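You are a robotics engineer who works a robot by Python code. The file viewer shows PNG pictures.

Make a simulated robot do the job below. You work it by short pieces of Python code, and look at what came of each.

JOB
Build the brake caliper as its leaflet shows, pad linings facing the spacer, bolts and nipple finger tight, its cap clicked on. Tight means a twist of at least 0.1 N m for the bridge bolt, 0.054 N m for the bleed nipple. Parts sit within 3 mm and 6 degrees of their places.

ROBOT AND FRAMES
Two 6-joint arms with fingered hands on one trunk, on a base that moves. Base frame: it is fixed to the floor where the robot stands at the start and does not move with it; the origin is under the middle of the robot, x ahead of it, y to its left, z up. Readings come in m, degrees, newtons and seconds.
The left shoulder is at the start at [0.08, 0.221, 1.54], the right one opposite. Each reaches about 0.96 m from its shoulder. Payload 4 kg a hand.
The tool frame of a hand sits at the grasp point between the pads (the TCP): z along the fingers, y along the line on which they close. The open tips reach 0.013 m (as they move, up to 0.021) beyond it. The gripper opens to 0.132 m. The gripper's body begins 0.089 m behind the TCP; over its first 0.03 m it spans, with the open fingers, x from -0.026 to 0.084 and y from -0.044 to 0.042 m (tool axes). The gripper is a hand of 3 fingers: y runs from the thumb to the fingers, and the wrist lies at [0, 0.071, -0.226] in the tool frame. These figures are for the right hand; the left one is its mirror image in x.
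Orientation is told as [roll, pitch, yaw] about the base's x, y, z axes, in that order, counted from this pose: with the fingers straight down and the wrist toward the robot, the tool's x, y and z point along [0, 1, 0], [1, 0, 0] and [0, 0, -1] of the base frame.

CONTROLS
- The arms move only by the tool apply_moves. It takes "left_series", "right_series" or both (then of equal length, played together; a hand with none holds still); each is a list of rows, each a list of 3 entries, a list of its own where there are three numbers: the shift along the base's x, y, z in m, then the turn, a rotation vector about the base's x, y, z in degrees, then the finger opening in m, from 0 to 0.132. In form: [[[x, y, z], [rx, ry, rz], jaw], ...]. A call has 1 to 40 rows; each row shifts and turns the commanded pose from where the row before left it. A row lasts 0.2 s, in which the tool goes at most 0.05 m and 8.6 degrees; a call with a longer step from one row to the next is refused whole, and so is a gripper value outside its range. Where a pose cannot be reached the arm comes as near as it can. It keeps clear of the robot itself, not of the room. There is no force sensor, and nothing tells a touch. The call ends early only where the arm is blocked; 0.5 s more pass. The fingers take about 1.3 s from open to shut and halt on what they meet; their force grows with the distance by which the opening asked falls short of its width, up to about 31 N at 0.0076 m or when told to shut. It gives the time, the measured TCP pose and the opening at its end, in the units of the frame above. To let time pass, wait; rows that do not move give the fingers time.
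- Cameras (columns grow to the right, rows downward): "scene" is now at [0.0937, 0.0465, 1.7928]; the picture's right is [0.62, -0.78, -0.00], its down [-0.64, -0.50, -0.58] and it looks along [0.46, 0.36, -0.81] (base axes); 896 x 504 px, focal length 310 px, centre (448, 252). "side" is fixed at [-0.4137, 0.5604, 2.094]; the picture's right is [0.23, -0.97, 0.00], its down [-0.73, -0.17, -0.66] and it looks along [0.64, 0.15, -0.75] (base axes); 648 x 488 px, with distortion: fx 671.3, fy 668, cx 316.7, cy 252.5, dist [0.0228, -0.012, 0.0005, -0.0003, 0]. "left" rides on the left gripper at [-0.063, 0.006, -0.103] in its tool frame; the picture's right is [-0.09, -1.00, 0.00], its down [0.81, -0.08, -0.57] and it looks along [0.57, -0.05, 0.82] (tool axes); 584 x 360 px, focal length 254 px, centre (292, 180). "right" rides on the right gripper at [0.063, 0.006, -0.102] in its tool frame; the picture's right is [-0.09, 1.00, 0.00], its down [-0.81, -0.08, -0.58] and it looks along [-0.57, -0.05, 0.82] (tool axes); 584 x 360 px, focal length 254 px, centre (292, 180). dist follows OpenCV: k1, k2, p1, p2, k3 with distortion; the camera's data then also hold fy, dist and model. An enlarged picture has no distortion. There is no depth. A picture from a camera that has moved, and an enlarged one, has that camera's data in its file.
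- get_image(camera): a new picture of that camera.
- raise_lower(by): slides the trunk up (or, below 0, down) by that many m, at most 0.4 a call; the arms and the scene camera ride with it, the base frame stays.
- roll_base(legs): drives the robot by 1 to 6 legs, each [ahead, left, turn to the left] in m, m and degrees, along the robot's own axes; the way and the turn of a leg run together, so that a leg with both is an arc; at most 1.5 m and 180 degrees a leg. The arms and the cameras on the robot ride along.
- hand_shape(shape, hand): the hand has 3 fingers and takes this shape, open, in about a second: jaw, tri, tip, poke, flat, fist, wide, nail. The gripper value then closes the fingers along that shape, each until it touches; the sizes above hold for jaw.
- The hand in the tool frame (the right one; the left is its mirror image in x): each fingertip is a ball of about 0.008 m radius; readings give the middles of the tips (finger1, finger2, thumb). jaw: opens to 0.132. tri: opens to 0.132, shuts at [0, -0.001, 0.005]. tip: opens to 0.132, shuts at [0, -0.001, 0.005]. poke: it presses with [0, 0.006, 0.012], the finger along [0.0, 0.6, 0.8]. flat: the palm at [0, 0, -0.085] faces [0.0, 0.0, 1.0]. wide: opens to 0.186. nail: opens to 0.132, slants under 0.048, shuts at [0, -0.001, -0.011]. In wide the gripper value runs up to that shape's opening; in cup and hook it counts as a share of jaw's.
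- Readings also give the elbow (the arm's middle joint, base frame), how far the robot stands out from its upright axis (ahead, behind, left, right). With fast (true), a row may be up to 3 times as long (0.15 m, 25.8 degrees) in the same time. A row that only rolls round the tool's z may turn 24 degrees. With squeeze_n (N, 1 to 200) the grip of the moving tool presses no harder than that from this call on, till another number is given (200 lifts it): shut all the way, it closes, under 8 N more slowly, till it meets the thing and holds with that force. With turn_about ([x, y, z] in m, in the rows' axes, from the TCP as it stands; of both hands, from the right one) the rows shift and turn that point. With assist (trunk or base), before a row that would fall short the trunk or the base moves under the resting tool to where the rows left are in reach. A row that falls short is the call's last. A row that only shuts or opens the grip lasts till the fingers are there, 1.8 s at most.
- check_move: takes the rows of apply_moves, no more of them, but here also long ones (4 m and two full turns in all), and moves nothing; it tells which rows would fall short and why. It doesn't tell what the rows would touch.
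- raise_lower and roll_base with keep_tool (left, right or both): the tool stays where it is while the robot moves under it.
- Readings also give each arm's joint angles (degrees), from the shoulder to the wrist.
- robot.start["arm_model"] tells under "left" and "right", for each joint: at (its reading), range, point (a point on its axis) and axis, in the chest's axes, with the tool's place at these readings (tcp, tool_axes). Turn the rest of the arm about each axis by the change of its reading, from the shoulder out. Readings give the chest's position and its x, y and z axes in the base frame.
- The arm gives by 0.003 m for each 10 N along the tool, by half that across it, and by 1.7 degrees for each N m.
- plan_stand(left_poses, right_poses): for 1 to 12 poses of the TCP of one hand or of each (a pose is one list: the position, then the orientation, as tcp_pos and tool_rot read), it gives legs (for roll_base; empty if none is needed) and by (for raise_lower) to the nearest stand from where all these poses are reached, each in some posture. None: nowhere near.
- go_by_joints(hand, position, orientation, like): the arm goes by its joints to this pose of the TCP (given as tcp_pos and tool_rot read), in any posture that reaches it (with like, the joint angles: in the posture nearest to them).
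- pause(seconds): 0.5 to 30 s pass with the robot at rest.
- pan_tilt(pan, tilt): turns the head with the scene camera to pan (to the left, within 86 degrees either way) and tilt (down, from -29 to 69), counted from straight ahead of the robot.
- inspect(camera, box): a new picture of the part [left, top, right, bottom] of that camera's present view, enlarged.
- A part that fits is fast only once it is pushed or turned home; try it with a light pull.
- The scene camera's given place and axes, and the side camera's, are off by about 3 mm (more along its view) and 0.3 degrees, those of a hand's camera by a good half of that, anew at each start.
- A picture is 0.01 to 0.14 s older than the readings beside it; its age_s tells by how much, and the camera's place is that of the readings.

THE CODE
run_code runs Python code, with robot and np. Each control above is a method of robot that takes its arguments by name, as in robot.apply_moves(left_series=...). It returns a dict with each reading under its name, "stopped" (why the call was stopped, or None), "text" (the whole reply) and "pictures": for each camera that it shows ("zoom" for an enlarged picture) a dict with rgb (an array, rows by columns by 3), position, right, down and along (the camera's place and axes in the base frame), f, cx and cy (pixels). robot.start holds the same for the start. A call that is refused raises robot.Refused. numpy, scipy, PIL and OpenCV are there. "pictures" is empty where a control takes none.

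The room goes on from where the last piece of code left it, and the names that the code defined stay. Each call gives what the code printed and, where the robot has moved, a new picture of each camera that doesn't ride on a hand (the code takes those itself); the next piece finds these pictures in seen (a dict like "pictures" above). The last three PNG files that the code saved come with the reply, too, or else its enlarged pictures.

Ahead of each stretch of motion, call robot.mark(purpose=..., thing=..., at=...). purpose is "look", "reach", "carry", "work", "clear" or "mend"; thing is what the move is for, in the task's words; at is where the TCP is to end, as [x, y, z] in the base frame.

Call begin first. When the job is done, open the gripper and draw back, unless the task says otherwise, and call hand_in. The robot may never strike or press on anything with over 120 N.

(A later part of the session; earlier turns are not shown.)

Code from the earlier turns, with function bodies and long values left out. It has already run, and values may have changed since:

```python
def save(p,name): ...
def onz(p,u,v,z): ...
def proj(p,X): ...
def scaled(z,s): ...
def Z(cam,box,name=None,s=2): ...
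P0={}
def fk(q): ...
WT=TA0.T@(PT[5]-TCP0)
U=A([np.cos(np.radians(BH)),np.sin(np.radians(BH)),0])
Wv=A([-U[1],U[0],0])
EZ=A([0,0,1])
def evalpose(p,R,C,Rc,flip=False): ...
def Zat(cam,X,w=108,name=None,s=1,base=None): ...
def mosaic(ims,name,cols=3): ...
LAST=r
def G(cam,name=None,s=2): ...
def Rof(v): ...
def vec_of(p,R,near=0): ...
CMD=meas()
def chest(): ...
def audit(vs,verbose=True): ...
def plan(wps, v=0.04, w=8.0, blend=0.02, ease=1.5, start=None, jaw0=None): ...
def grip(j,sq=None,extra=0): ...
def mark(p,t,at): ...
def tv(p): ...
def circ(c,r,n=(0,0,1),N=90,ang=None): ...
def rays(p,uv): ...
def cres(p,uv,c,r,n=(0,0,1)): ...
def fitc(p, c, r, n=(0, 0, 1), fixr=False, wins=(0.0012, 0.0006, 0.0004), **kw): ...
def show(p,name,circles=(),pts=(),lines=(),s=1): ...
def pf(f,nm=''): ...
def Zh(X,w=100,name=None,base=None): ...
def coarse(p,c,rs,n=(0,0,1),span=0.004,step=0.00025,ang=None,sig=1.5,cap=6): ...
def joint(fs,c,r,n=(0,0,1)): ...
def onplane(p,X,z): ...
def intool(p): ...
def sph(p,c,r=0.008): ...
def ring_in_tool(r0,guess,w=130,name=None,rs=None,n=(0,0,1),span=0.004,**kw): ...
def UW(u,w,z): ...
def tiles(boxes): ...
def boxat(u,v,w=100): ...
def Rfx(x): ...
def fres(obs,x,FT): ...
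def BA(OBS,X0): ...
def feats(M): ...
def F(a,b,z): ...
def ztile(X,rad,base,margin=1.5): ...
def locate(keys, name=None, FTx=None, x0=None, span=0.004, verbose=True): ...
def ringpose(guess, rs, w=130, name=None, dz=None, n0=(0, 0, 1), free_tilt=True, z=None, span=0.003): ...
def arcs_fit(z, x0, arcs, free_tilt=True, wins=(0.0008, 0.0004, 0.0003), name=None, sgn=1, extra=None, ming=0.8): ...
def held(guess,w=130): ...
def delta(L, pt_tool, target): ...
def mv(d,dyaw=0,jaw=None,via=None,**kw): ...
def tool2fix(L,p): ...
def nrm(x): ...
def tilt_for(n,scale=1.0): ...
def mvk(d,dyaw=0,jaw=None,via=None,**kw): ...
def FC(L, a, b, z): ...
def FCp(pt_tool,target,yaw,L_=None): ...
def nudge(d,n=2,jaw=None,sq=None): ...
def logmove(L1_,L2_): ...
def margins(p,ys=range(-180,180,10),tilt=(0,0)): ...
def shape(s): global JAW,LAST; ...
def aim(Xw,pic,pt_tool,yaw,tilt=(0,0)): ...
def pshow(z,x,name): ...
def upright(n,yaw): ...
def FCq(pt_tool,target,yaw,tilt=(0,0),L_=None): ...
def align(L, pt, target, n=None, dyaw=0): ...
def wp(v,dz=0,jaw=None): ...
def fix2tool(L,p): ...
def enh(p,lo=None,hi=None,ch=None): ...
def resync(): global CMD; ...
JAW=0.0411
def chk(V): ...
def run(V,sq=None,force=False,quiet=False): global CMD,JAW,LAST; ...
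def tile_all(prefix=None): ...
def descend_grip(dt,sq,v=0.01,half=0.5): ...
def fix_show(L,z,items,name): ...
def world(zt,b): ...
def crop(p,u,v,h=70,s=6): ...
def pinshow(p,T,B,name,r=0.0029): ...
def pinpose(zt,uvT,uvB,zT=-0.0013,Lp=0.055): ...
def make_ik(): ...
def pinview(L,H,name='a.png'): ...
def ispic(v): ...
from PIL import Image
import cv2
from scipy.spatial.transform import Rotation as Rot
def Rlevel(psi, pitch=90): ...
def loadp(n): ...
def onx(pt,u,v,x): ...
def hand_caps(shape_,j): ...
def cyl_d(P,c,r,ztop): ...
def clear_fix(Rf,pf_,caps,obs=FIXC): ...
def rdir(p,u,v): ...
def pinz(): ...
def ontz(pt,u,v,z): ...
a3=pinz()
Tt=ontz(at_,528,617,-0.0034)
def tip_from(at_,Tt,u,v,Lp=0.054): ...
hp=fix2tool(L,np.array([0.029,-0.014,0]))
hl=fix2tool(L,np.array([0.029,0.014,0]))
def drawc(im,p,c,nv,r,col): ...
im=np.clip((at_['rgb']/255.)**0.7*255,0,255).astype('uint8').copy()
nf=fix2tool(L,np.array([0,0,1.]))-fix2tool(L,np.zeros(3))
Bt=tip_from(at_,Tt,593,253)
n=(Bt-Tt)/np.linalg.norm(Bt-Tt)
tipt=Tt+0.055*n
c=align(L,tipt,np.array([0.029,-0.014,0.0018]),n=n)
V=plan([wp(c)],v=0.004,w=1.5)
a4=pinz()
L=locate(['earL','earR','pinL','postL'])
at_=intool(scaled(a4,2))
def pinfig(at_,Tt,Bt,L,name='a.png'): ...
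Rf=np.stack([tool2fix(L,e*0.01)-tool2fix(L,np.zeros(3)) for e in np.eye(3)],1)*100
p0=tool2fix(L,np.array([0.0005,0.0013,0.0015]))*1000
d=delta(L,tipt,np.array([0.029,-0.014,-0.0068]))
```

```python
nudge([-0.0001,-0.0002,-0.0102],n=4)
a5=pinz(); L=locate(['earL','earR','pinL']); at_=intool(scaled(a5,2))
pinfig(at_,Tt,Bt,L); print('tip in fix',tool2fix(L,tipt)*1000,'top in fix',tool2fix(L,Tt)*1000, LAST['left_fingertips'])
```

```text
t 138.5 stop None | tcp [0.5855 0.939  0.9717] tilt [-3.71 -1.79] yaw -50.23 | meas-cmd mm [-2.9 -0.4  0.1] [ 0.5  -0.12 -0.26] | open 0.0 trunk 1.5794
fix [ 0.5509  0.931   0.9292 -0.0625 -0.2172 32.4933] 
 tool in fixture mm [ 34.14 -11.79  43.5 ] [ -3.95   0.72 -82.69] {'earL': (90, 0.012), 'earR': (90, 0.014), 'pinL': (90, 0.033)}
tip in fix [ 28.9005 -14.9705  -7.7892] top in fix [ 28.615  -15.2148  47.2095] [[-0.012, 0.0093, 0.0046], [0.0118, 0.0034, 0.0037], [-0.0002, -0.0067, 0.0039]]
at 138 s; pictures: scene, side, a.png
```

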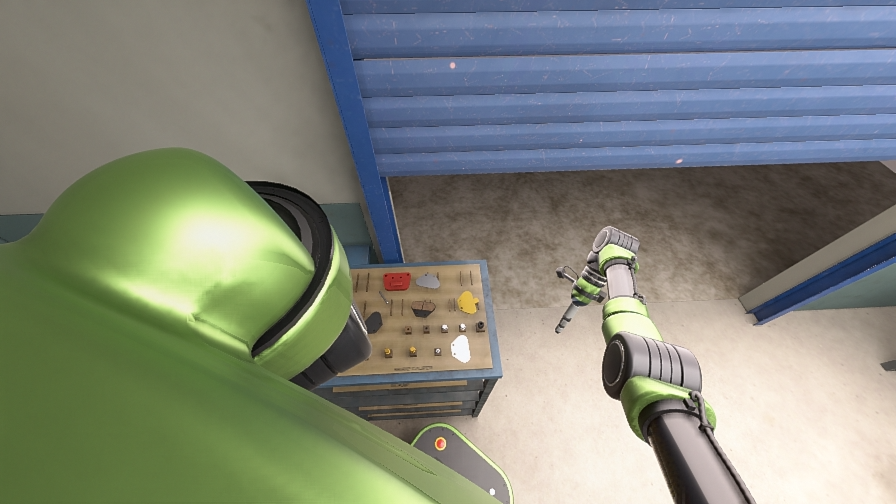

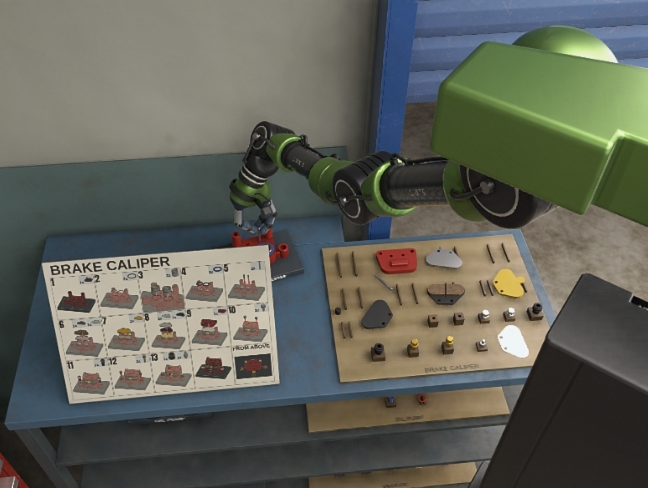

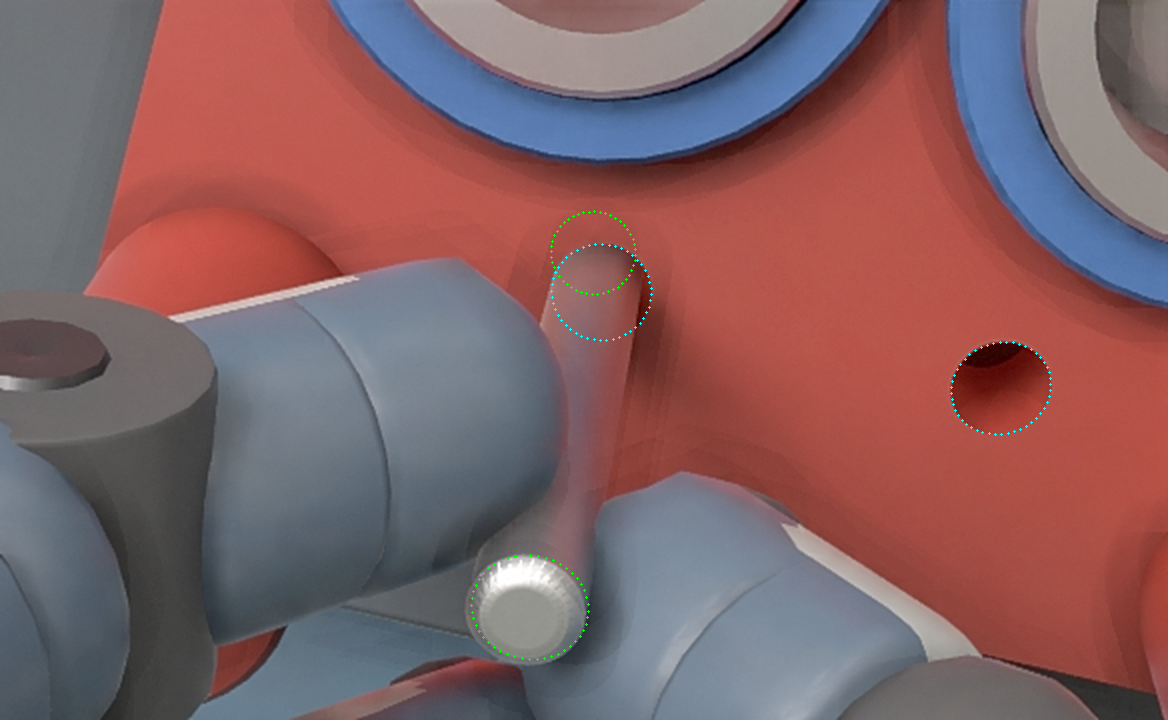

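```python
mark('clear','pin',(CMD[:3]+[0,0,0.03]).tolist())
grip(0.009)
a6=pinz(); L=locate(['earL','earR','pinL']); at_=intool(scaled(a6,2))
im=np.clip((at_['rgb']/255.)**0.7*255,0,255).astype('uint8').copy()
for z_ in (0.040,0.043,0.046):
    u,v=proj(at_,fix2tool(L,np.array([0.029,-0.014,z_]))); cv2.circle(im,(int(u),int(v)),3,(0,255,0),-1); print(z_,u,v)
Image.fromarray(im).save('a.png')
```

```text
t 139.8 stop None | tcp [0.5855 0.9389 0.9717] tilt [-3.71 -1.79] yaw -50.23 | meas-cmd mm [-2.9 -0.5  0.1] [ 0.5  -0.12 -0.26] | open 0.0083 trunk 1.5794
fix [ 0.5509  0.9309  0.9293 -0.0082 -0.2631 32.4972] 
 tool in fixture mm [ 34.17 -11.83  43.42] [ -3.98   0.79 -82.69] {'earL': (90, 0.013), 'earR': (90, 0.015), 'pinL': (90, 0.031)}
0.04 560.8586462791262 563.8138632302156
0.043 556.8541558927282 590.2400633713519
0.046 552.6767549073587 617.8073250843825
at 140 s; pictures: scene, side, a.png
```

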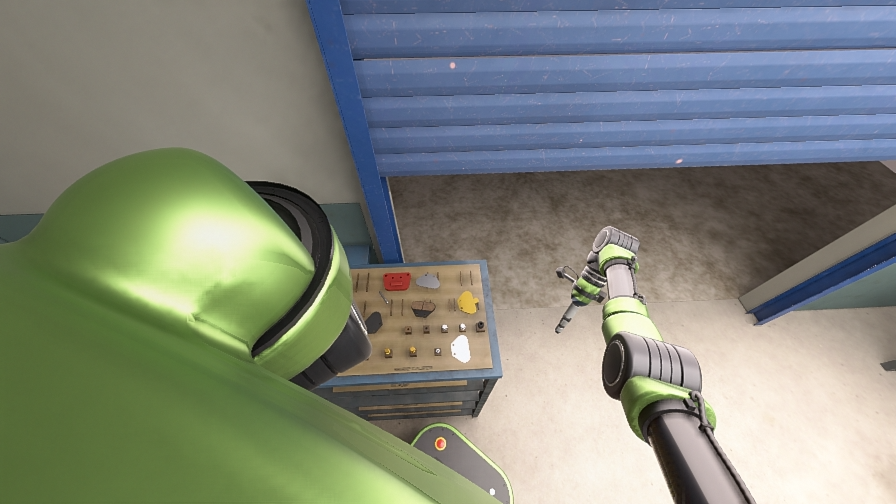

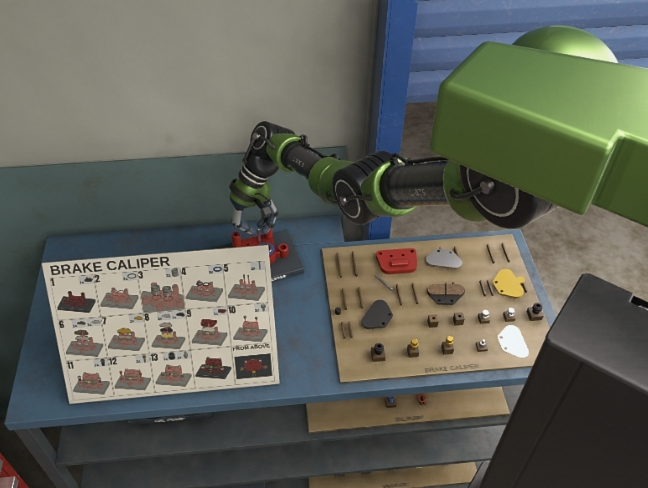

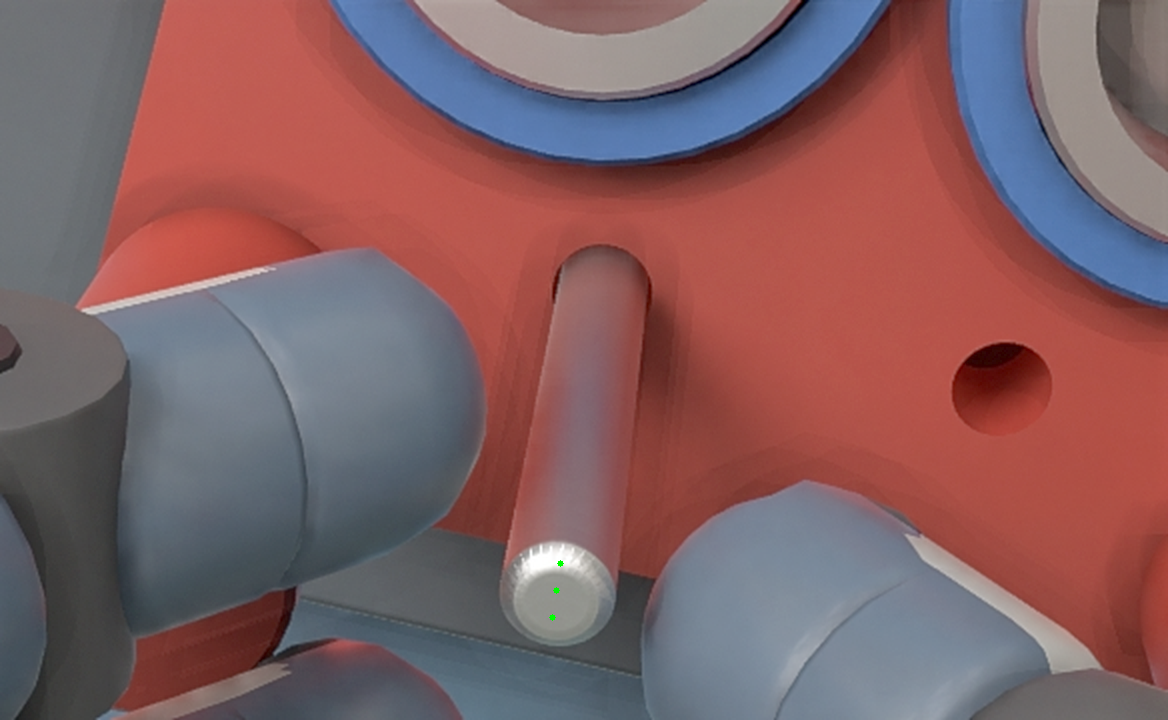

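```python
hl=F(0.029,0.014,0)
zh=Zat('left',hl,98,None,1); zht=intool(scaled(zh,3))
nf=fix2tool(L,np.array([0,0,1.]))-fix2tool(L,np.zeros(3))
im=np.clip((zht['rgb']/255.)**0.6*255,0,255).astype('uint8').copy()
for dd,col in ((0,(0,255,255)),(0.010,(0,255,0)),(0.012,(255,255,0)),(0.014,(255,255,255))): drawc(im,zht,fix2tool(L,np.array([0.029,0.014,-dd])),nf,0.00335,col)
u,v=proj(zht,fix2tool(L,np.array([0.029,0.014,-0.005]))); u=int(u);v=int(v)
Image.fromarray(cv2.resize(im[v-200:v+200,u-200:u+200],None,fx=2,fy=2,interpolation=cv2.INTER_CUBIC)).save('a.png')
```

```text
at 140 s; pictures: a.png
```

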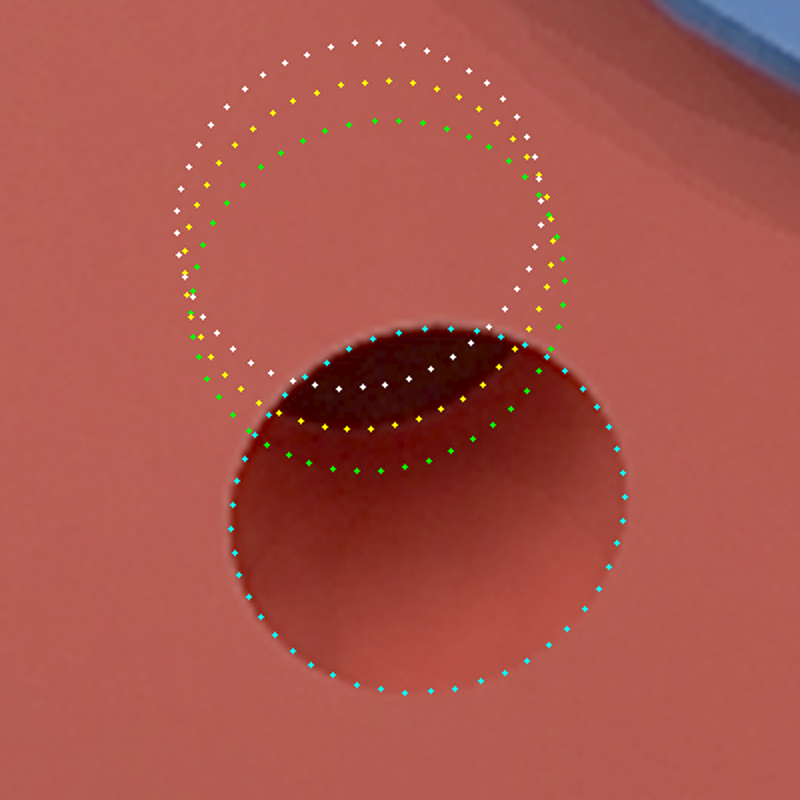

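```python
C,Rc=chest()
def qof(p,R,dz=0,flip=False):
    e=evalpose(np.asarray(p,float),R,C+[0,0,dz],Rc,flip); return None if e is None else e[0]
print('now',np.round(qof(CMD[:3],Rof(CMD))),LAST['left_joint angles'])
Pm=np.array([0.5585,0.6356,0.8875])
for dz in (0,-0.1,-0.15):
    print('pick',dz,[np.round(qof(Pm+[0,0,h],Rof(np.r_[0,0,0,0,0,142.]),dz)) for h in (0,0.09)])
for dz in (-0.08,-0.1,-0.12,-0.15):
  for psi in (110,115,120):
    R_=Rlevel(psi); row=[]
    for h in (0.032,0.085):
        p=F(0.029,0.014,h); W=p+R_@WT
        for fl in (False,True):
            q=qof(p,R_,dz,fl); row.append(None if q is None else np.round(q).astype(int).tolist())
    print(dz,psi,row,'wrist uw',round(W@U,3),round(W@Wv,3))
# room under the right hand
pr=np.array(LAST['right_tcp_pos']); print('right uw',pr@U,pr@Wv)
for uv in ((488,261),(501,377)): 
    X=onz(seen['scene'],*uv,0.893); print('bench end',X@U,X@Wv)
```

```text
now [ 69.  46.   0.  26. -38. -73. -85.] [69.3, 42.1, 0.0, 33.7, -37.2, -74.9, -88.1]
pick 0 [array([ 59.,  -1.,   0.,  82.,  40., -73.,  96.]), array([ 59.,  -3.,   0.,  99.,  38., -85., 106.])]
pick -0.1 [array([ 59.,  -3.,   0., 101.,  38., -87., 107.]), array([ 59.,  -0.,   0., 113.,  39., -98., 116.])]
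pick -0.15 [array([ 59.,  -2.,   0., 108.,  38., -93., 112.]), array([  59.,    2.,    0.,  119.,   40., -105.,  122.])]
-0.08 110 [[58, 22, 0, 38, -126, -45, -134], [58, 22, 0, 38, 54, 45, 46], [58, 15, 0, 58, -112, -38, -152], [58, 15, 0, 58, 68, 38, 28]] wrist uw 0.78 0.498
-0.08 115 [[56, 28, 0, 28, -123, -51, -134], [56, 28, 0, 28, 57, 51, 46], [56, 19, 0, 53, -110, -44, -153], [56, 19, 0, 53, 70, 44, 27]] wrist uw 0.8 0.493
-0.08 120 [None, None, [55, 23, 0, 47, -108, -50, -153], [55, 23, 0, 47, 72, 50, 27]] wrist uw 0.82 0.49
-0.1 110 [[58, 19, 0, 47, -121, -41, -142], [58, 19, 0, 47, 59, 41, 38], [58, 14, 0, 64, -107, -36, -159], [58, 14, 0, 64, 73, 36, 21]] wrist uw 0.78 0.498
-0.1 115 [[56, 23, 0, 40, -118, -48, -142], [56, 23, 0, 40, 62, 48, 38], [56, 17, 0, 59, -106, -43, -159], [56, 17, 0, 59, 74, 43, 21]] wrist uw 0.8 0.493
-0.1 120 [[55, 29, 0, 30, -116, -54, -140], [55, 29, 0, 30, 64, 54, 40], [55, 21, 0, 53, -104, -49, -159], [55, 21, 0, 53, 76, 49, 21]] wrist uw 0.82 0.49
-0.12 110 [[58, 16, 0, 54, -116, -39, -148], [58, 16, 0, 54, 64, 39, 32], [58, 13, 0, 69, -102, -35, -165], [58, 13, 0, 69, 78, 35, 15]] wrist uw 0.78 0.498
-0.12 115 [[56, 20, 0, 49, -113, -45, -149], [56, 20, 0, 49, 67, 45, 31], [56, 16, 0, 64, -101, -42, -165], [56, 16, 0, 64, 79, 42, 15]] wrist uw 0.8 0.493
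-0.12 120 [[55, 25, 0, 41, -111, -51, -149], [55, 25, 0, 41, 69, 51, 31], [55, 19, 0, 59, -101, -48, -165], [55, 19, 0, 59, 79, 48, 15]] wrist uw 0.82 0.49
-0.15 110 [[58, 14, 0, 63, -108, -37, -158], [58, 14, 0, 63, 72, 37, 22], [58, 12, 0, 76, -94, -35, -175], [58, 12, 0, 76, 86, 35, 5]] wrist uw 0.78 0.498
-0.15 115 [[56, 17, 0, 58, -106, -43, -159], [56, 17, 0, 58, 74, 43, 21], [56, 15, 0, 71, -95, -41, -174], [56, 15, 0, 71, 85, 41, 6]] wrist uw 0.8 0.493
-0.15 120 [[55, 21, 0, 52, -105, -49, -158], [55, 21, 0, 52, 75, 49, 22], [55, 18, 0, 67, -95, -47, -172], [55, 18, 0, 67, 85, 47, 8]] wrist uw 0.82 0.49
right uw 0.6018108561169727 -0.14007977534161165
bench end 0.868169024313812 0.05351372282057352
bench end 0.46383038825156603 0.06385716386761074
at 140 s; pictures: none, as the robot has not moved
```

```python
def fkw(q,dz=0):
    C,Rc=chest(); o=fk(np.asarray(q,float)); return o
o=fk(qof(CMD[:3],Rof(CMD))); print([np.shape(x) for x in o])
C,Rc=chest()
def FKw(q):
    o=fk(np.asarray(q,float)); p=[x for x in o if np.shape(x)==(3,)][0]; R=[x for x in o if np.shape(x)==(3,3)][0]
    C,Rc=chest(); return C+Rc@p, Rc@R
p_,R_=FKw(qof(CMD[:3],Rof(CMD))); print(p_,CMD[:3],np.round(R_-Rof(CMD),3))
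```

```text
[(3,), (3, 3), (7, 3)]
[0.5887 0.9379 0.9706] [0.5884 0.9394 0.9716] [[-0.  0. -0.]
 [ 0.  0. -0.]
 [-0.  0. -0.]]
at 140 s; pictures: none, as the robot has not moved
```

```python
from scipy.ndimage import gaussian_filter1d
def resample(Ps,Rs,Js,v=0.042,w=8.0,ease=1.2):
    # dense poses -> rows with eased speed
    Ps=np.asarray(Ps); dp=np.linalg.norm(np.diff(Ps,axis=0),axis=1)/v
    dr=np.array([np.degrees(np.linalg.norm(Rot.from_matrix(Rs[i+1]@Rs[i].T).as_rotvec())) for i in range(len(Rs)-1)])/w
    s=np.r_[0,np.cumsum(np.maximum(np.maximum(dp,dr),1e-9))]; S=s[-1]
    n=int(np.ceil(S+ease)); k=np.arange(n)+0.5; sp=np.minimum(1,np.minimum(k,n-k)/max(ease,1e-6)); tt=np.cumsum(sp)/sp.sum()*S
    idx=np.interp(tt,s,np.arange(len(s))); out=[]; near=CMD[5]
    for x in idx:
        i=min(int(x),len(s)-2); f=x-i
        R=Rot.from_rotvec(Rot.from_matrix(Rs[i+1]@Rs[i].T).as_rotvec()*f).as_matrix()@Rs[i]
        vv=vec_of(Ps[i]*(1-f)+Ps[i+1]*f,R,near); near=vv[5]; out.append(np.r_[vv,Js[i]*(1-f)+Js[i+1]*f])
    return np.array(out)
def spline(pts,N=300,sig=0.02):
    pts=np.asarray(pts,float); s=np.r_[0,np.cumsum(np.linalg.norm(np.diff(pts,axis=0),axis=1))]
    t=np.linspace(0,s[-1],N); D=np.stack([np.interp(t,s,pts[:,k]) for k in range(3)],1)
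    sg=sig/2/(s[-1]/N); pad=int(4*sg)+1
    E=np.vstack([2*D[0]-D[pad:0:-1],D,2*D[-1]-D[-2:-pad-2:-1]]); return gaussian_filter1d(E,sg,axis=0)[pad:-pad],t
def jturn(pts,vend,s0=0.025,s1=0.0,jaw=None,flip0=False,flip1=False,**kw):
    """position along pts, orientation as a joint-space turn from CMD to vend (x,y,z,tx,ty,yaw)"""
    P,t=spline([CMD[:3]]+list(pts)); q0=qof(CMD[:3],Rof(CMD),0,flip0); q1=qof(vend[:3],Rof(vend),0,flip1)
    f=np.clip((t-s0)/(t[-1]-s0-s1),0,1)
    Rs=[FKw(q0+(q1-q0)*x)[1] for x in f]
    e0=Rot.from_matrix(Rof(CMD)@Rs[0].T).as_rotvec(); e1=Rot.from_matrix(Rof(vend)@Rs[-1].T).as_rotvec()
    Rs=[Rot.from_rotvec(e0*(1-x)+e1*x).as_matrix()@R for x,R in zip(f,Rs)]
    Js=JAW+((JAW if jaw is None else jaw)-JAW)*f
    return resample(P,Rs,Js,**kw)
vend=np.r_[Pm[0]+0.002,Pm[1],1.10,0,0,142.]
V=jturn([CMD[:3]+[0,0,0.04],(0.56,0.84,1.06),vend[:3]],vend,jaw=0.06)
print(len(V)); print(np.round(V[::3],3)); print(audit(V)); print(chk(V))
```

```text
29
[[  0.588   0.939   0.989  -4.214  -1.669 -49.975   0.009]
 [  0.585   0.926   1.018   1.945 -15.062 -32.921   0.013]
 [  0.577   0.898   1.032  11.045 -25.909 -13.207   0.018]
 [  0.568   0.869   1.046  21.676 -31.929   8.665   0.023]
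 [  0.561   0.838   1.059  31.776 -32.166  32.665   0.029]
 [  0.56    0.803   1.067  38.421 -27.036  57.929   0.034]
 [  0.56    0.766   1.074  38.95  -18.835  82.798   0.04 ]
 [  0.56    0.727   1.082  32.406 -10.694 105.454   0.046]
 [  0.56    0.686   1.09   19.707  -4.615 124.683   0.052]
 [  0.56    0.642   1.099   2.618  -0.501 140.138   0.059]]
{'joint': (13.813, 28), 'elbow': (35.143, 0), 'leaf': (0.064, 10), 'camleaf': (0.108, 4), 'post': (0.064, 23), 'wall': (0.016, 0)}
ok
at 140 s; pictures: scene, side
```

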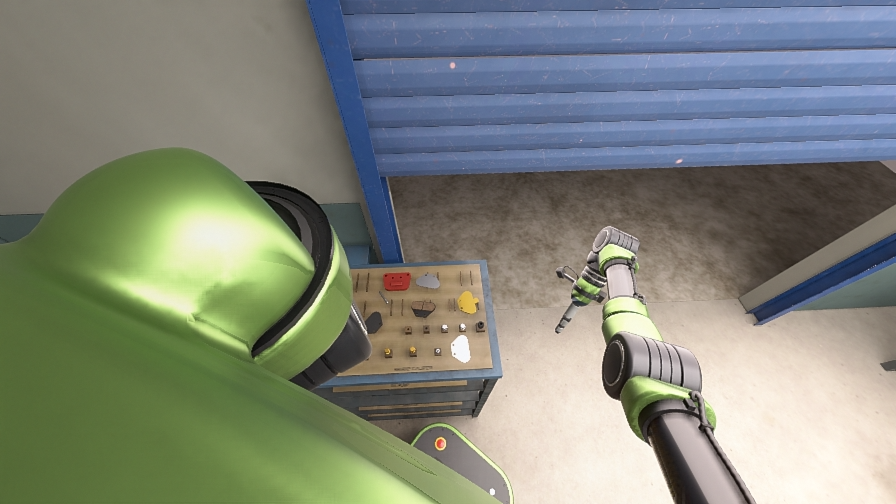

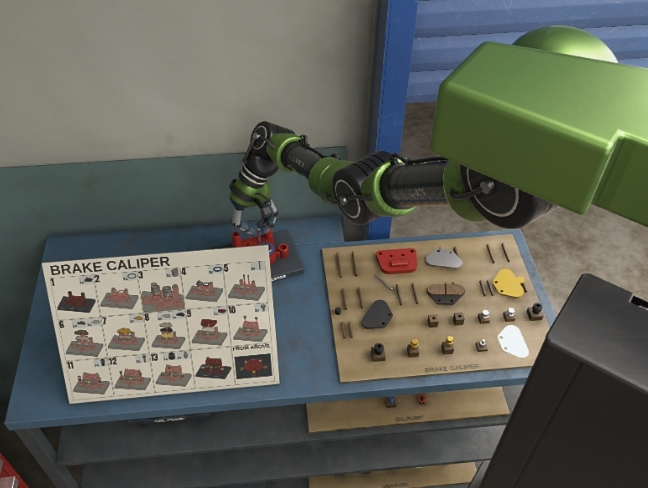

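```python
def jturn2(pts,vend,ts,s0=0.025,s1=0.0,jaw=None,**kw):
    P,t=spline([CMD[:3]]+list(pts)); q0=qof(CMD[:3],Rof(CMD)); q1=qof(vend[:3],Rof(vend))
    f=np.clip((t-s0)/(t[-1]-s0-s1),0,1); Rs=[]; near=CMD[5]; vs=[]
    for x in f:
        v_=vec_of(np.zeros(3),FKw(q0+(q1-q0)*x)[1],near); near=v_[5]; vs.append(v_)
    vs=np.array(vs); lin=lambda a,b: a[None]+(b-a)[None]*f[:,None]
    dev=vs[:,3:5]-lin(vs[0,3:5],vs[-1,3:5]); tl=lin(CMD[3:5],vend[3:5])+ts*dev
    yaw=CMD[5]+(vs[:,5]-vs[0,5])+f*((vend[5]-CMD[5])-(vs[-1,5]-vs[0,5]))
    assert abs((vend[5]-CMD[5])-(vs[-1,5]-vs[0,5]))<5
    Rs=[Rof(np.r_[0,0,0,a,y]) for a,y in zip(tl,yaw)]
    return resample(P,Rs,JAW+((JAW if jaw is None else jaw)-JAW)*f,**kw)
for ts in (0.2,0.35,0.5):
    V=jturn2([CMD[:3]+[0,0,0.04],(0.56,0.84,1.06),vend[:3]],vend,ts,jaw=0.06,w=8.3); a=audit(V); print(ts,len(V),a)
    if a.get('joint',(0,))[0]>6 and 'REACH' not in a: break
mark('mend','pin',vend[:3].tolist())
run(V)
shape('nail')
```

```text
0.2 25 {'joint': (-19.981, 13), 'elbow': (35.305, 0), 'leaf': (0.096, 10), 'camleaf': (0.127, 2), 'post': (0.055, 18), 'wall': (0.015, 1)}
0.35 26 {'joint': (-15.599, 13), 'elbow': (35.078, 0), 'leaf': (0.089, 10), 'camleaf': (0.123, 3), 'post': (0.054, 19), 'wall': (0.016, 0)}
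0.5 26 {'joint': (-10.311, 13), 'elbow': (35.178, 0), 'leaf': (0.082, 10), 'camleaf': (0.119, 3), 'post': (0.055, 20), 'wall': (0.016, 0)}
Traceback (most recent call last):
  File "code133", line 16, in <module>
    run(V)
    ~~~^^^
  File "code66", line 15, in run
    if bad and not force: raise RuntimeError(str(a))
                          ^^^^^^^^^^^^^^^^^^^^^^^^^^
RuntimeError: {'joint': (-10.311, 13), 'elbow': (35.178, 0), 'leaf': (0.082, 10), 'camleaf': (0.119, 3), 'post': (0.055, 20), 'wall': (0.016, 0)}
at 140 s; pictures: none, as the robot has not moved
```

```python
V=jturn([CMD[:3]+[0,0,0.04],(0.56,0.84,1.06),vend[:3]],vend,jaw=0.06,w=8.3)
run(V)
shape('nail')
print(LAST['left_joint angles'],CMD,JAW)
```

```text
t 146.7 stop None | tcp [0.5569 0.6357 1.1009] tilt [-0.02  0.14] yaw 142.0 | meas-cmd mm [-3.6  0.1  0.9] [-0.02  0.14 -0.  ] | open 0.059 trunk 1.5775
t 147.6 stop None | tcp [0.557  0.6357 1.1007] tilt [-0.02  0.14] yaw 142.0 | meas-cmd mm [-3.5  0.1  0.7] [-0.02  0.14 -0.  ] | open 0.1313 trunk 1.5775
[59.9, 0.7, 0.0, 116.7, 39.7, -102.2, 118.3] [  0.5605   0.6356   1.1      0.0015   0.0007 142.0002] 0.132
at 148 s; pictures: scene, side
```

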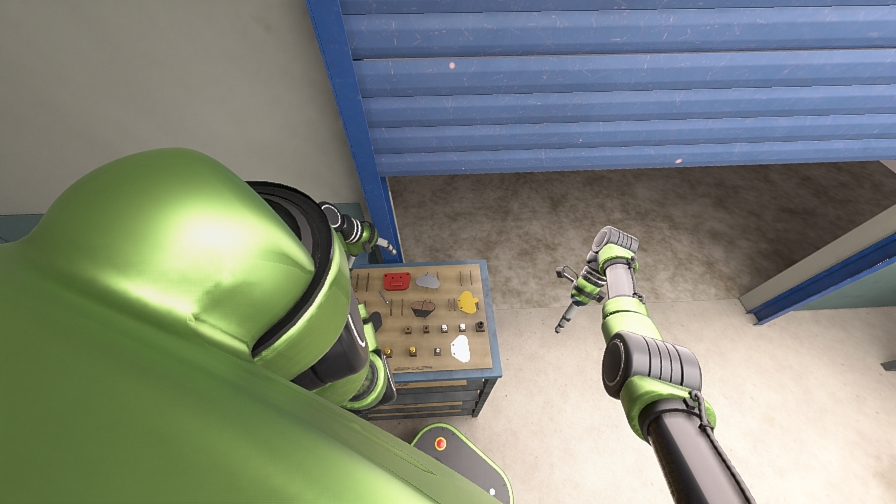

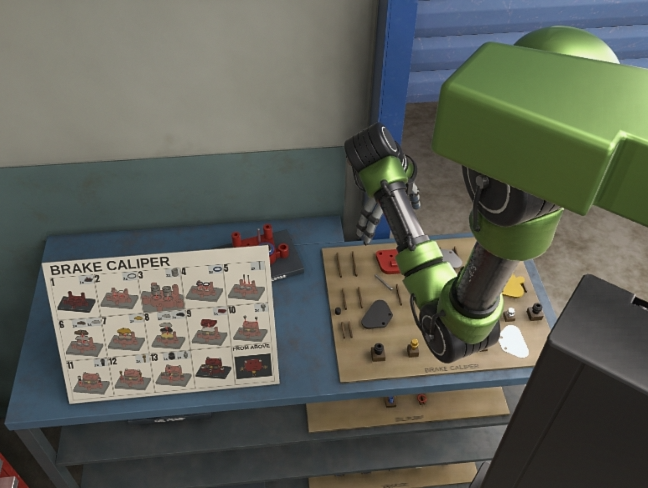

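```python
r=robot.raise_lower(by=-0.12); LAST=r; print(r['stopped'],r['left_tcp_pos'],r['right_tcp_pos'],r['chest position'],r['trunk travel left (down, up)'])
CMD=CMD.copy(); CMD[2]-=0.12
v13=G('left','b.png'); print(tv(v13)-CMD)
z13=Zat('left',Pm+[0,0,0.003],200,None,1,base=v13); z13s=scaled(z13,2); save(z13s,'a.png')
```

```text
None [0.556, 0.6363, 0.9821] [0.6147, 0.0597, 0.9068] [0.0575, 0.2818, 1.4595] [-0.711, 0.129]
[-0.0043  0.0006  0.0009 -0.0471 -0.005   0.043 ]
at 150 s; pictures: scene, side, b.png, a.png
```

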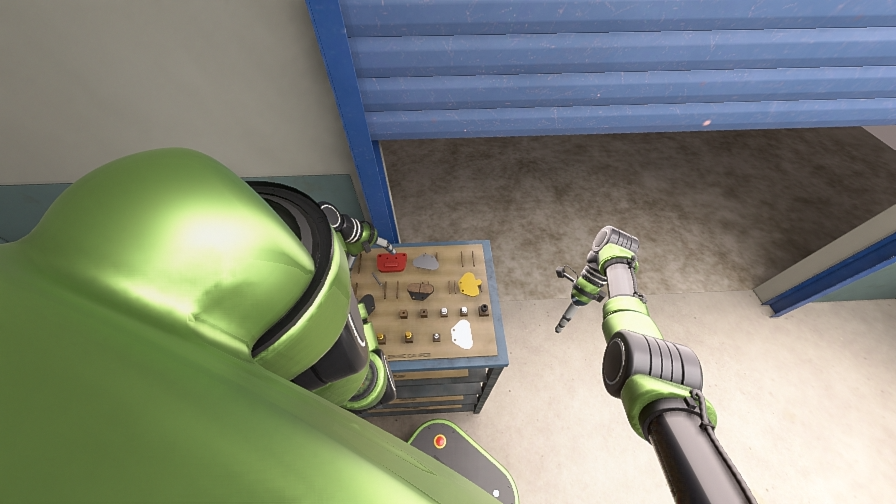

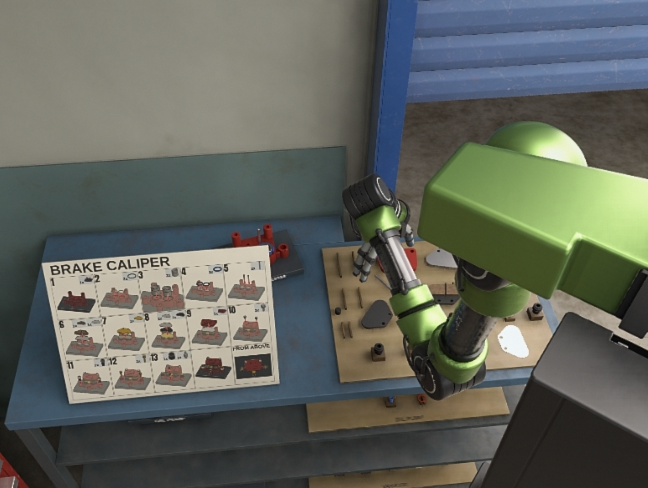

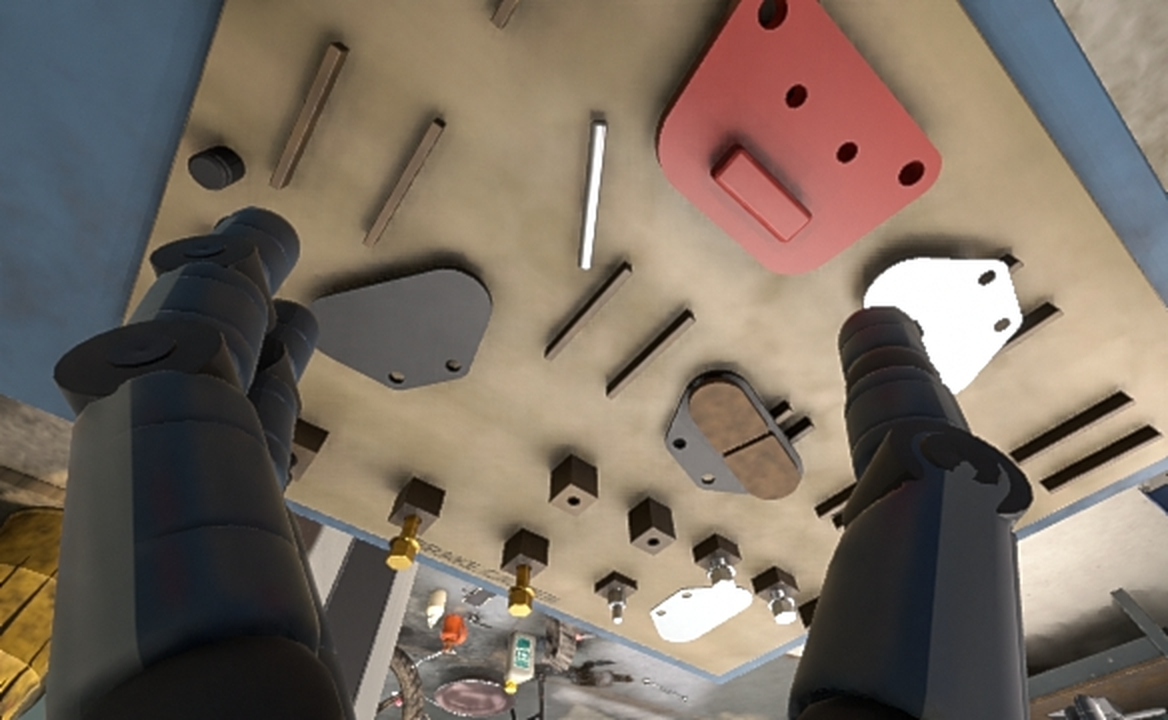

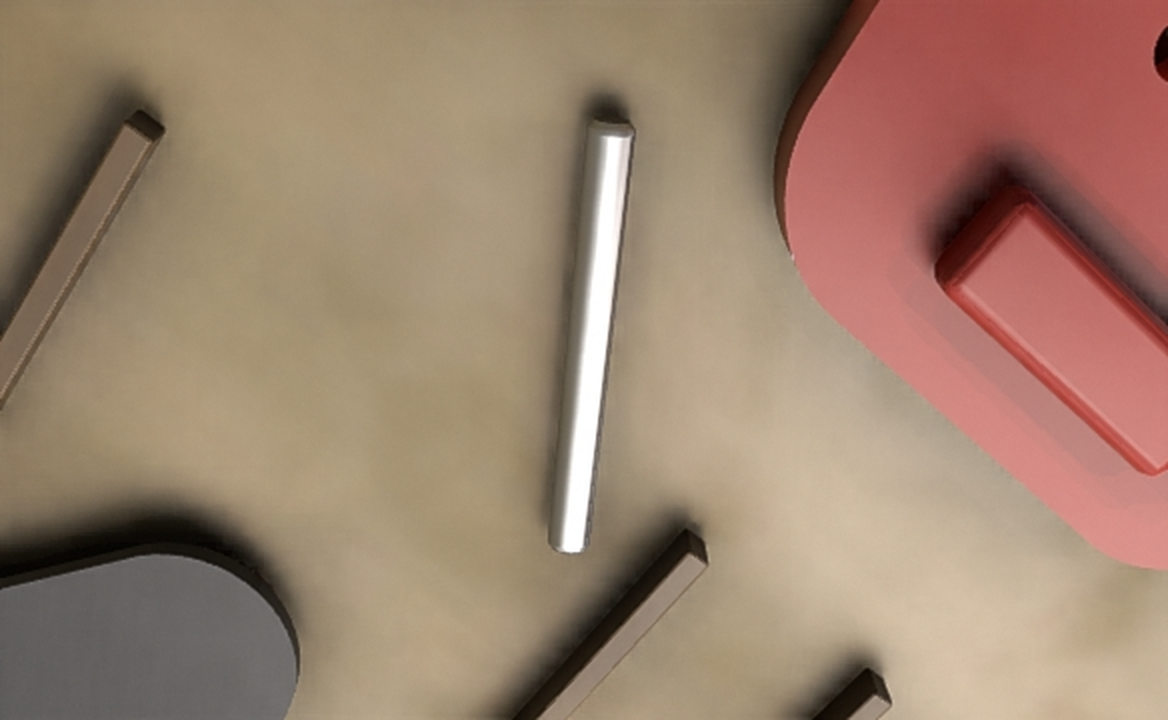

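```python
V13={k:Zat('left',np.array(P0[k])[:3]*[1,1,0]+[0,0,zz],w_,None,1,base=v13) for k,zz,w_ in (('cap',0.893,98),('padB',0.897,150),('bridge',0.9,190),('padA',0.9,110),('gp1',0.925,98),('gp2',0.925,98),('nip',0.92,98),('bolt1',0.925,98),('shim1',0.896,120))}
zm=0.8875
Ef=onz(z13s,611,122,zm+0.003); En=onz(z13s,568,548,zm+0.003)
print(Ef,En,np.linalg.norm(Ef-En),np.degrees(np.arctan2(*(Ef-En)[[1,0]])))
sx=(En-Ef)/np.linalg.norm(En-Ef); tx=np.cross(EZ,sx)   # s toward near end, t toward bridge
def st(X): return np.round([(X-Ef)@sx*1000,(X-Ef)@tx*1000],1)
BR=np.array([st(onz(z13s,u,v,zm+0.012)) for u,v in ((875,2),(830,75),(797,135),(785,190),(788,235),(800,275),(825,310),(900,375),(1000,462),(1100,548))])
print(BR)
print('bottom edge',[st(onz(z13s,u,v,zm)).tolist() for u,v in ((850,5),(800,85),(778,150),(774,190))])
print('rail end',[st(onz(z13s,u,v,zm+0.008)).tolist() for u,v in ((692,552),(707,563))], 'padB',[st(onz(z13s,u,v,zm+0.011)).tolist() for u,v in ((160,553),(250,585),(297,660))])
mosaic([V13[k]['rgb'] for k in ('cap','padB','bridge','padA','gp1','gp2','nip','bolt1','shim1')],'a.png',cols=3)
```

```text
[0.5765 0.6579 0.8905] [0.5424 0.6141 0.8905] 0.05548998468881523 52.09163615991055
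[[-16.2  27. ]
 [ -8.7  23.5]
 [ -2.2  21. ]
 [  3.8  20.7]
 [  8.8  21.9]
 [ 13.2  24.2]
 [ 17.   28. ]
 [ 24.1  38.9]
 [ 34.1  54.3]
 [ 44.8  70.9]]
bottom edge [[-14.5, 26.5], [-5.6, 22.3], [1.8, 20.9], [6.4, 21.2]]
rail end [[52.2, 16.8], [53.7, 19.1]] padB [[57.6, -55.3], [61.3, -43.3], [72.5, -37.0]]
at 150 s; pictures: a.png
```

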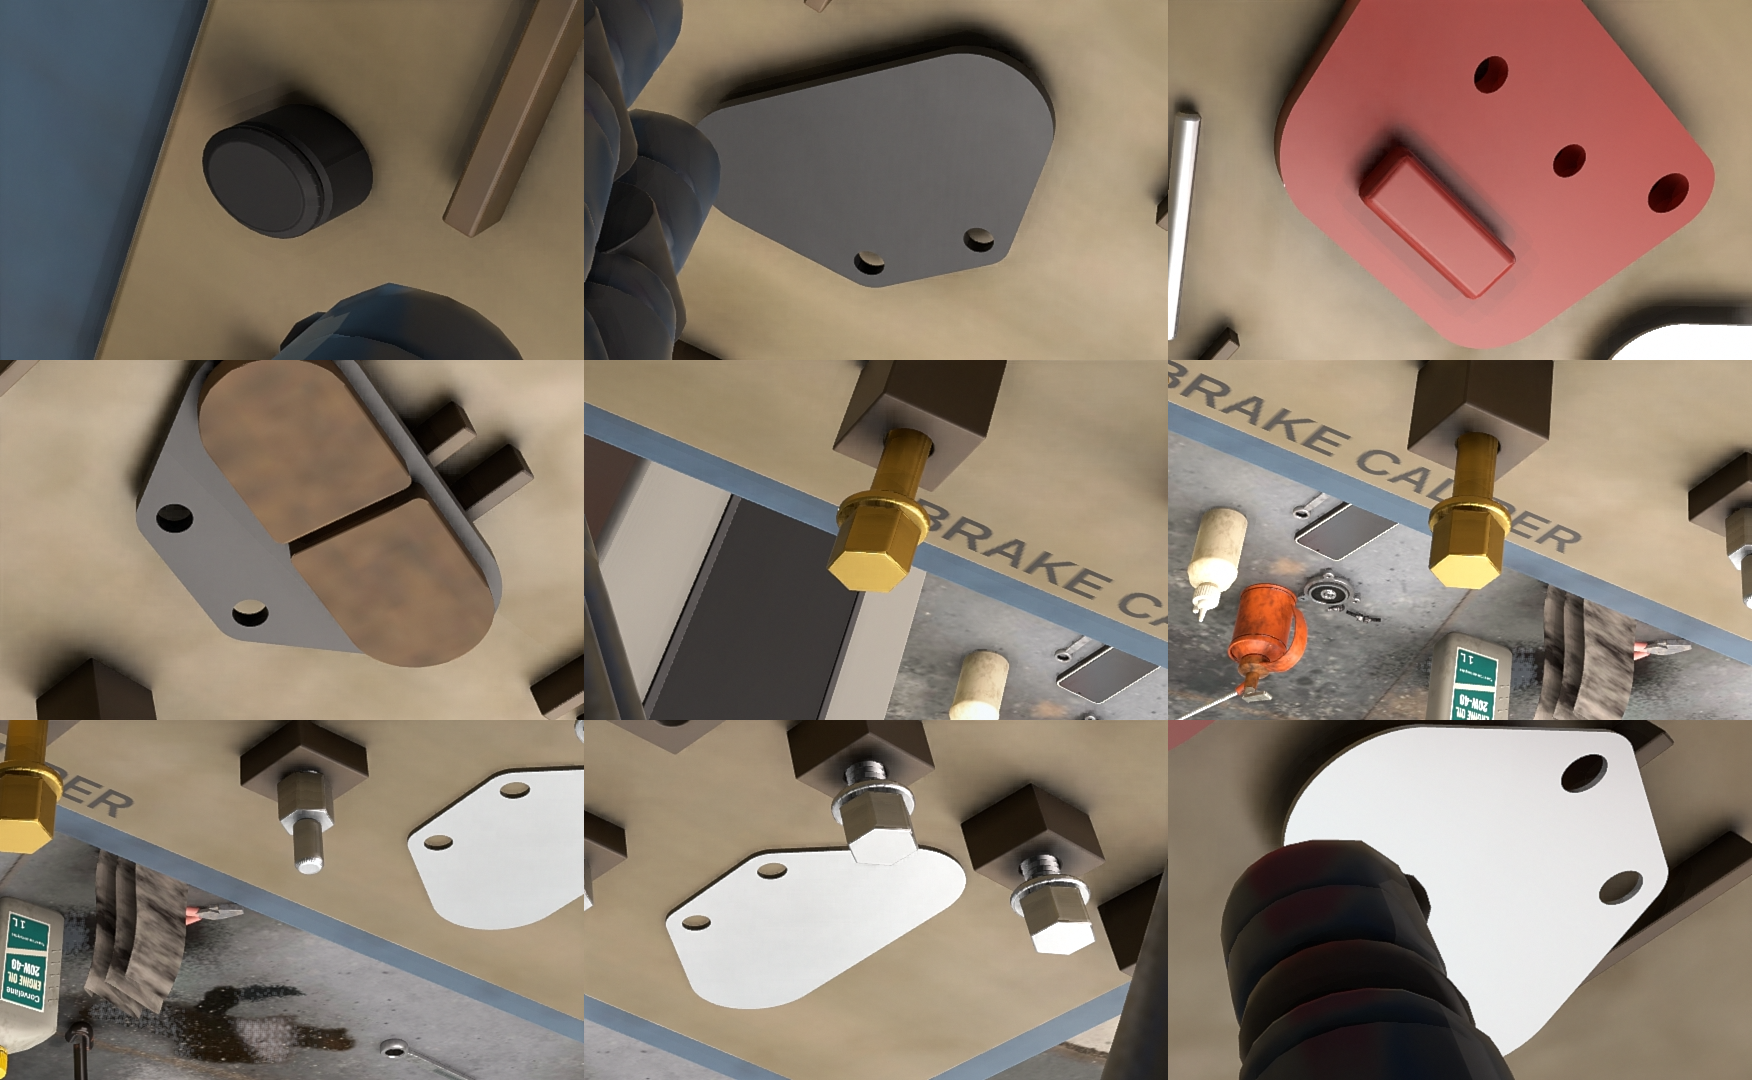

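```python
def densify(P,n=8): return np.vstack([P[i]+np.linspace(0,1,n,endpoint=False)[:,None]*(P[i+1]-P[i]) for i in range(len(P)-1)])
BRd=densify(BR); 
def thumb_clear(s,t,j):
    caps=hand_caps('nail',j); a,b,r=caps[-3]; P=a+np.linspace(0,1,20)[:,None]*(b-a)
    P=np.stack([s+P[:,0],t-P[:,1],(-11+2*j/36+9)-P[:,2]],1)
    E=np.c_[BRd,np.full(len(BRd),12.)]
    return round(np.linalg.norm(P[:,None]-E[None],axis=2).min()-r,1)
for s in (28,24,20,16): print(s,[(t,thumb_clear(s,t,14)) for t in (0,-5,-10,-13)])
off=tv(v13)-CMD
yawp=142.1
Rw=Rof(np.r_[0,0,0,0,0,yawp])
Xg=Ef+sx*0.028; Xg[2]=zm
ph=Xg-Rw@np.array([0.0005,0.0003,0.008])-off[:3]
V=plan([(ph[0],ph[1],0.93,yawp,0.03,0,0),(*ph,yawp,0.014,0,0)],v=0.02,blend=0.005)
print(len(V),np.round(V[:,[2,6]],3).tolist())
```

```text
28 [(0, np.float64(3.5)), (-5, np.float64(5.8)), (-10, np.float64(8.2)), (-13, np.float64(9.7))]
24 [(0, np.float64(0.7)), (-5, np.float64(3.0)), (-10, np.float64(5.8)), (-13, np.float64(7.4))]
20 [(0, np.float64(-1.9)), (-5, np.float64(0.8)), (-10, np.float64(3.6)), (-13, np.float64(5.2))]
16 [(0, np.float64(-4.1)), (-5, np.float64(-1.3)), (-10, np.float64(1.8)), (-13, np.float64(3.7))]
8 [[0.976, 0.123], [0.966, 0.103], [0.956, 0.084], [0.947, 0.064], [0.937, 0.044], [0.923, 0.027], [0.903, 0.018], [0.895, 0.014]]
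at 150 s; pictures: none, as the robot has not moved
```

```python
V=plan([(ph[0],ph[1],0.92,yawp,0.014,0,0),(*ph,yawp,0.014,0,0)],v=0.02,blend=0.005)
mark('mend','pin',[ph[0],ph[1],0.887])
run(V)
v14=G('left','b.png'); print(tv(v14)-CMD,LAST['left_fingertips'])
z14=Z('left',[172,75,412,223],None,1); z14s=scaled(z14,2); save(z14s,'a.png')
```

```text
t 152.0 stop None | tcp [0.559  0.6353 0.8952] tilt [-0.02  0.14] yaw 142.0 | meas-cmd mm [-5.2 -0.1  0.6] [-0.02  0.14 -0.1 ] | open 0.0206 trunk 1.4595
[-0.0059 -0.0001  0.001  -0.0022  0.1705 -0.1975] [[-0.0116, 0.0181, -0.01], [0.0123, 0.0184, -0.0105], [0.0, -0.0179, -0.0129]]
at 152 s; pictures: scene, side, b.png, a.png
```

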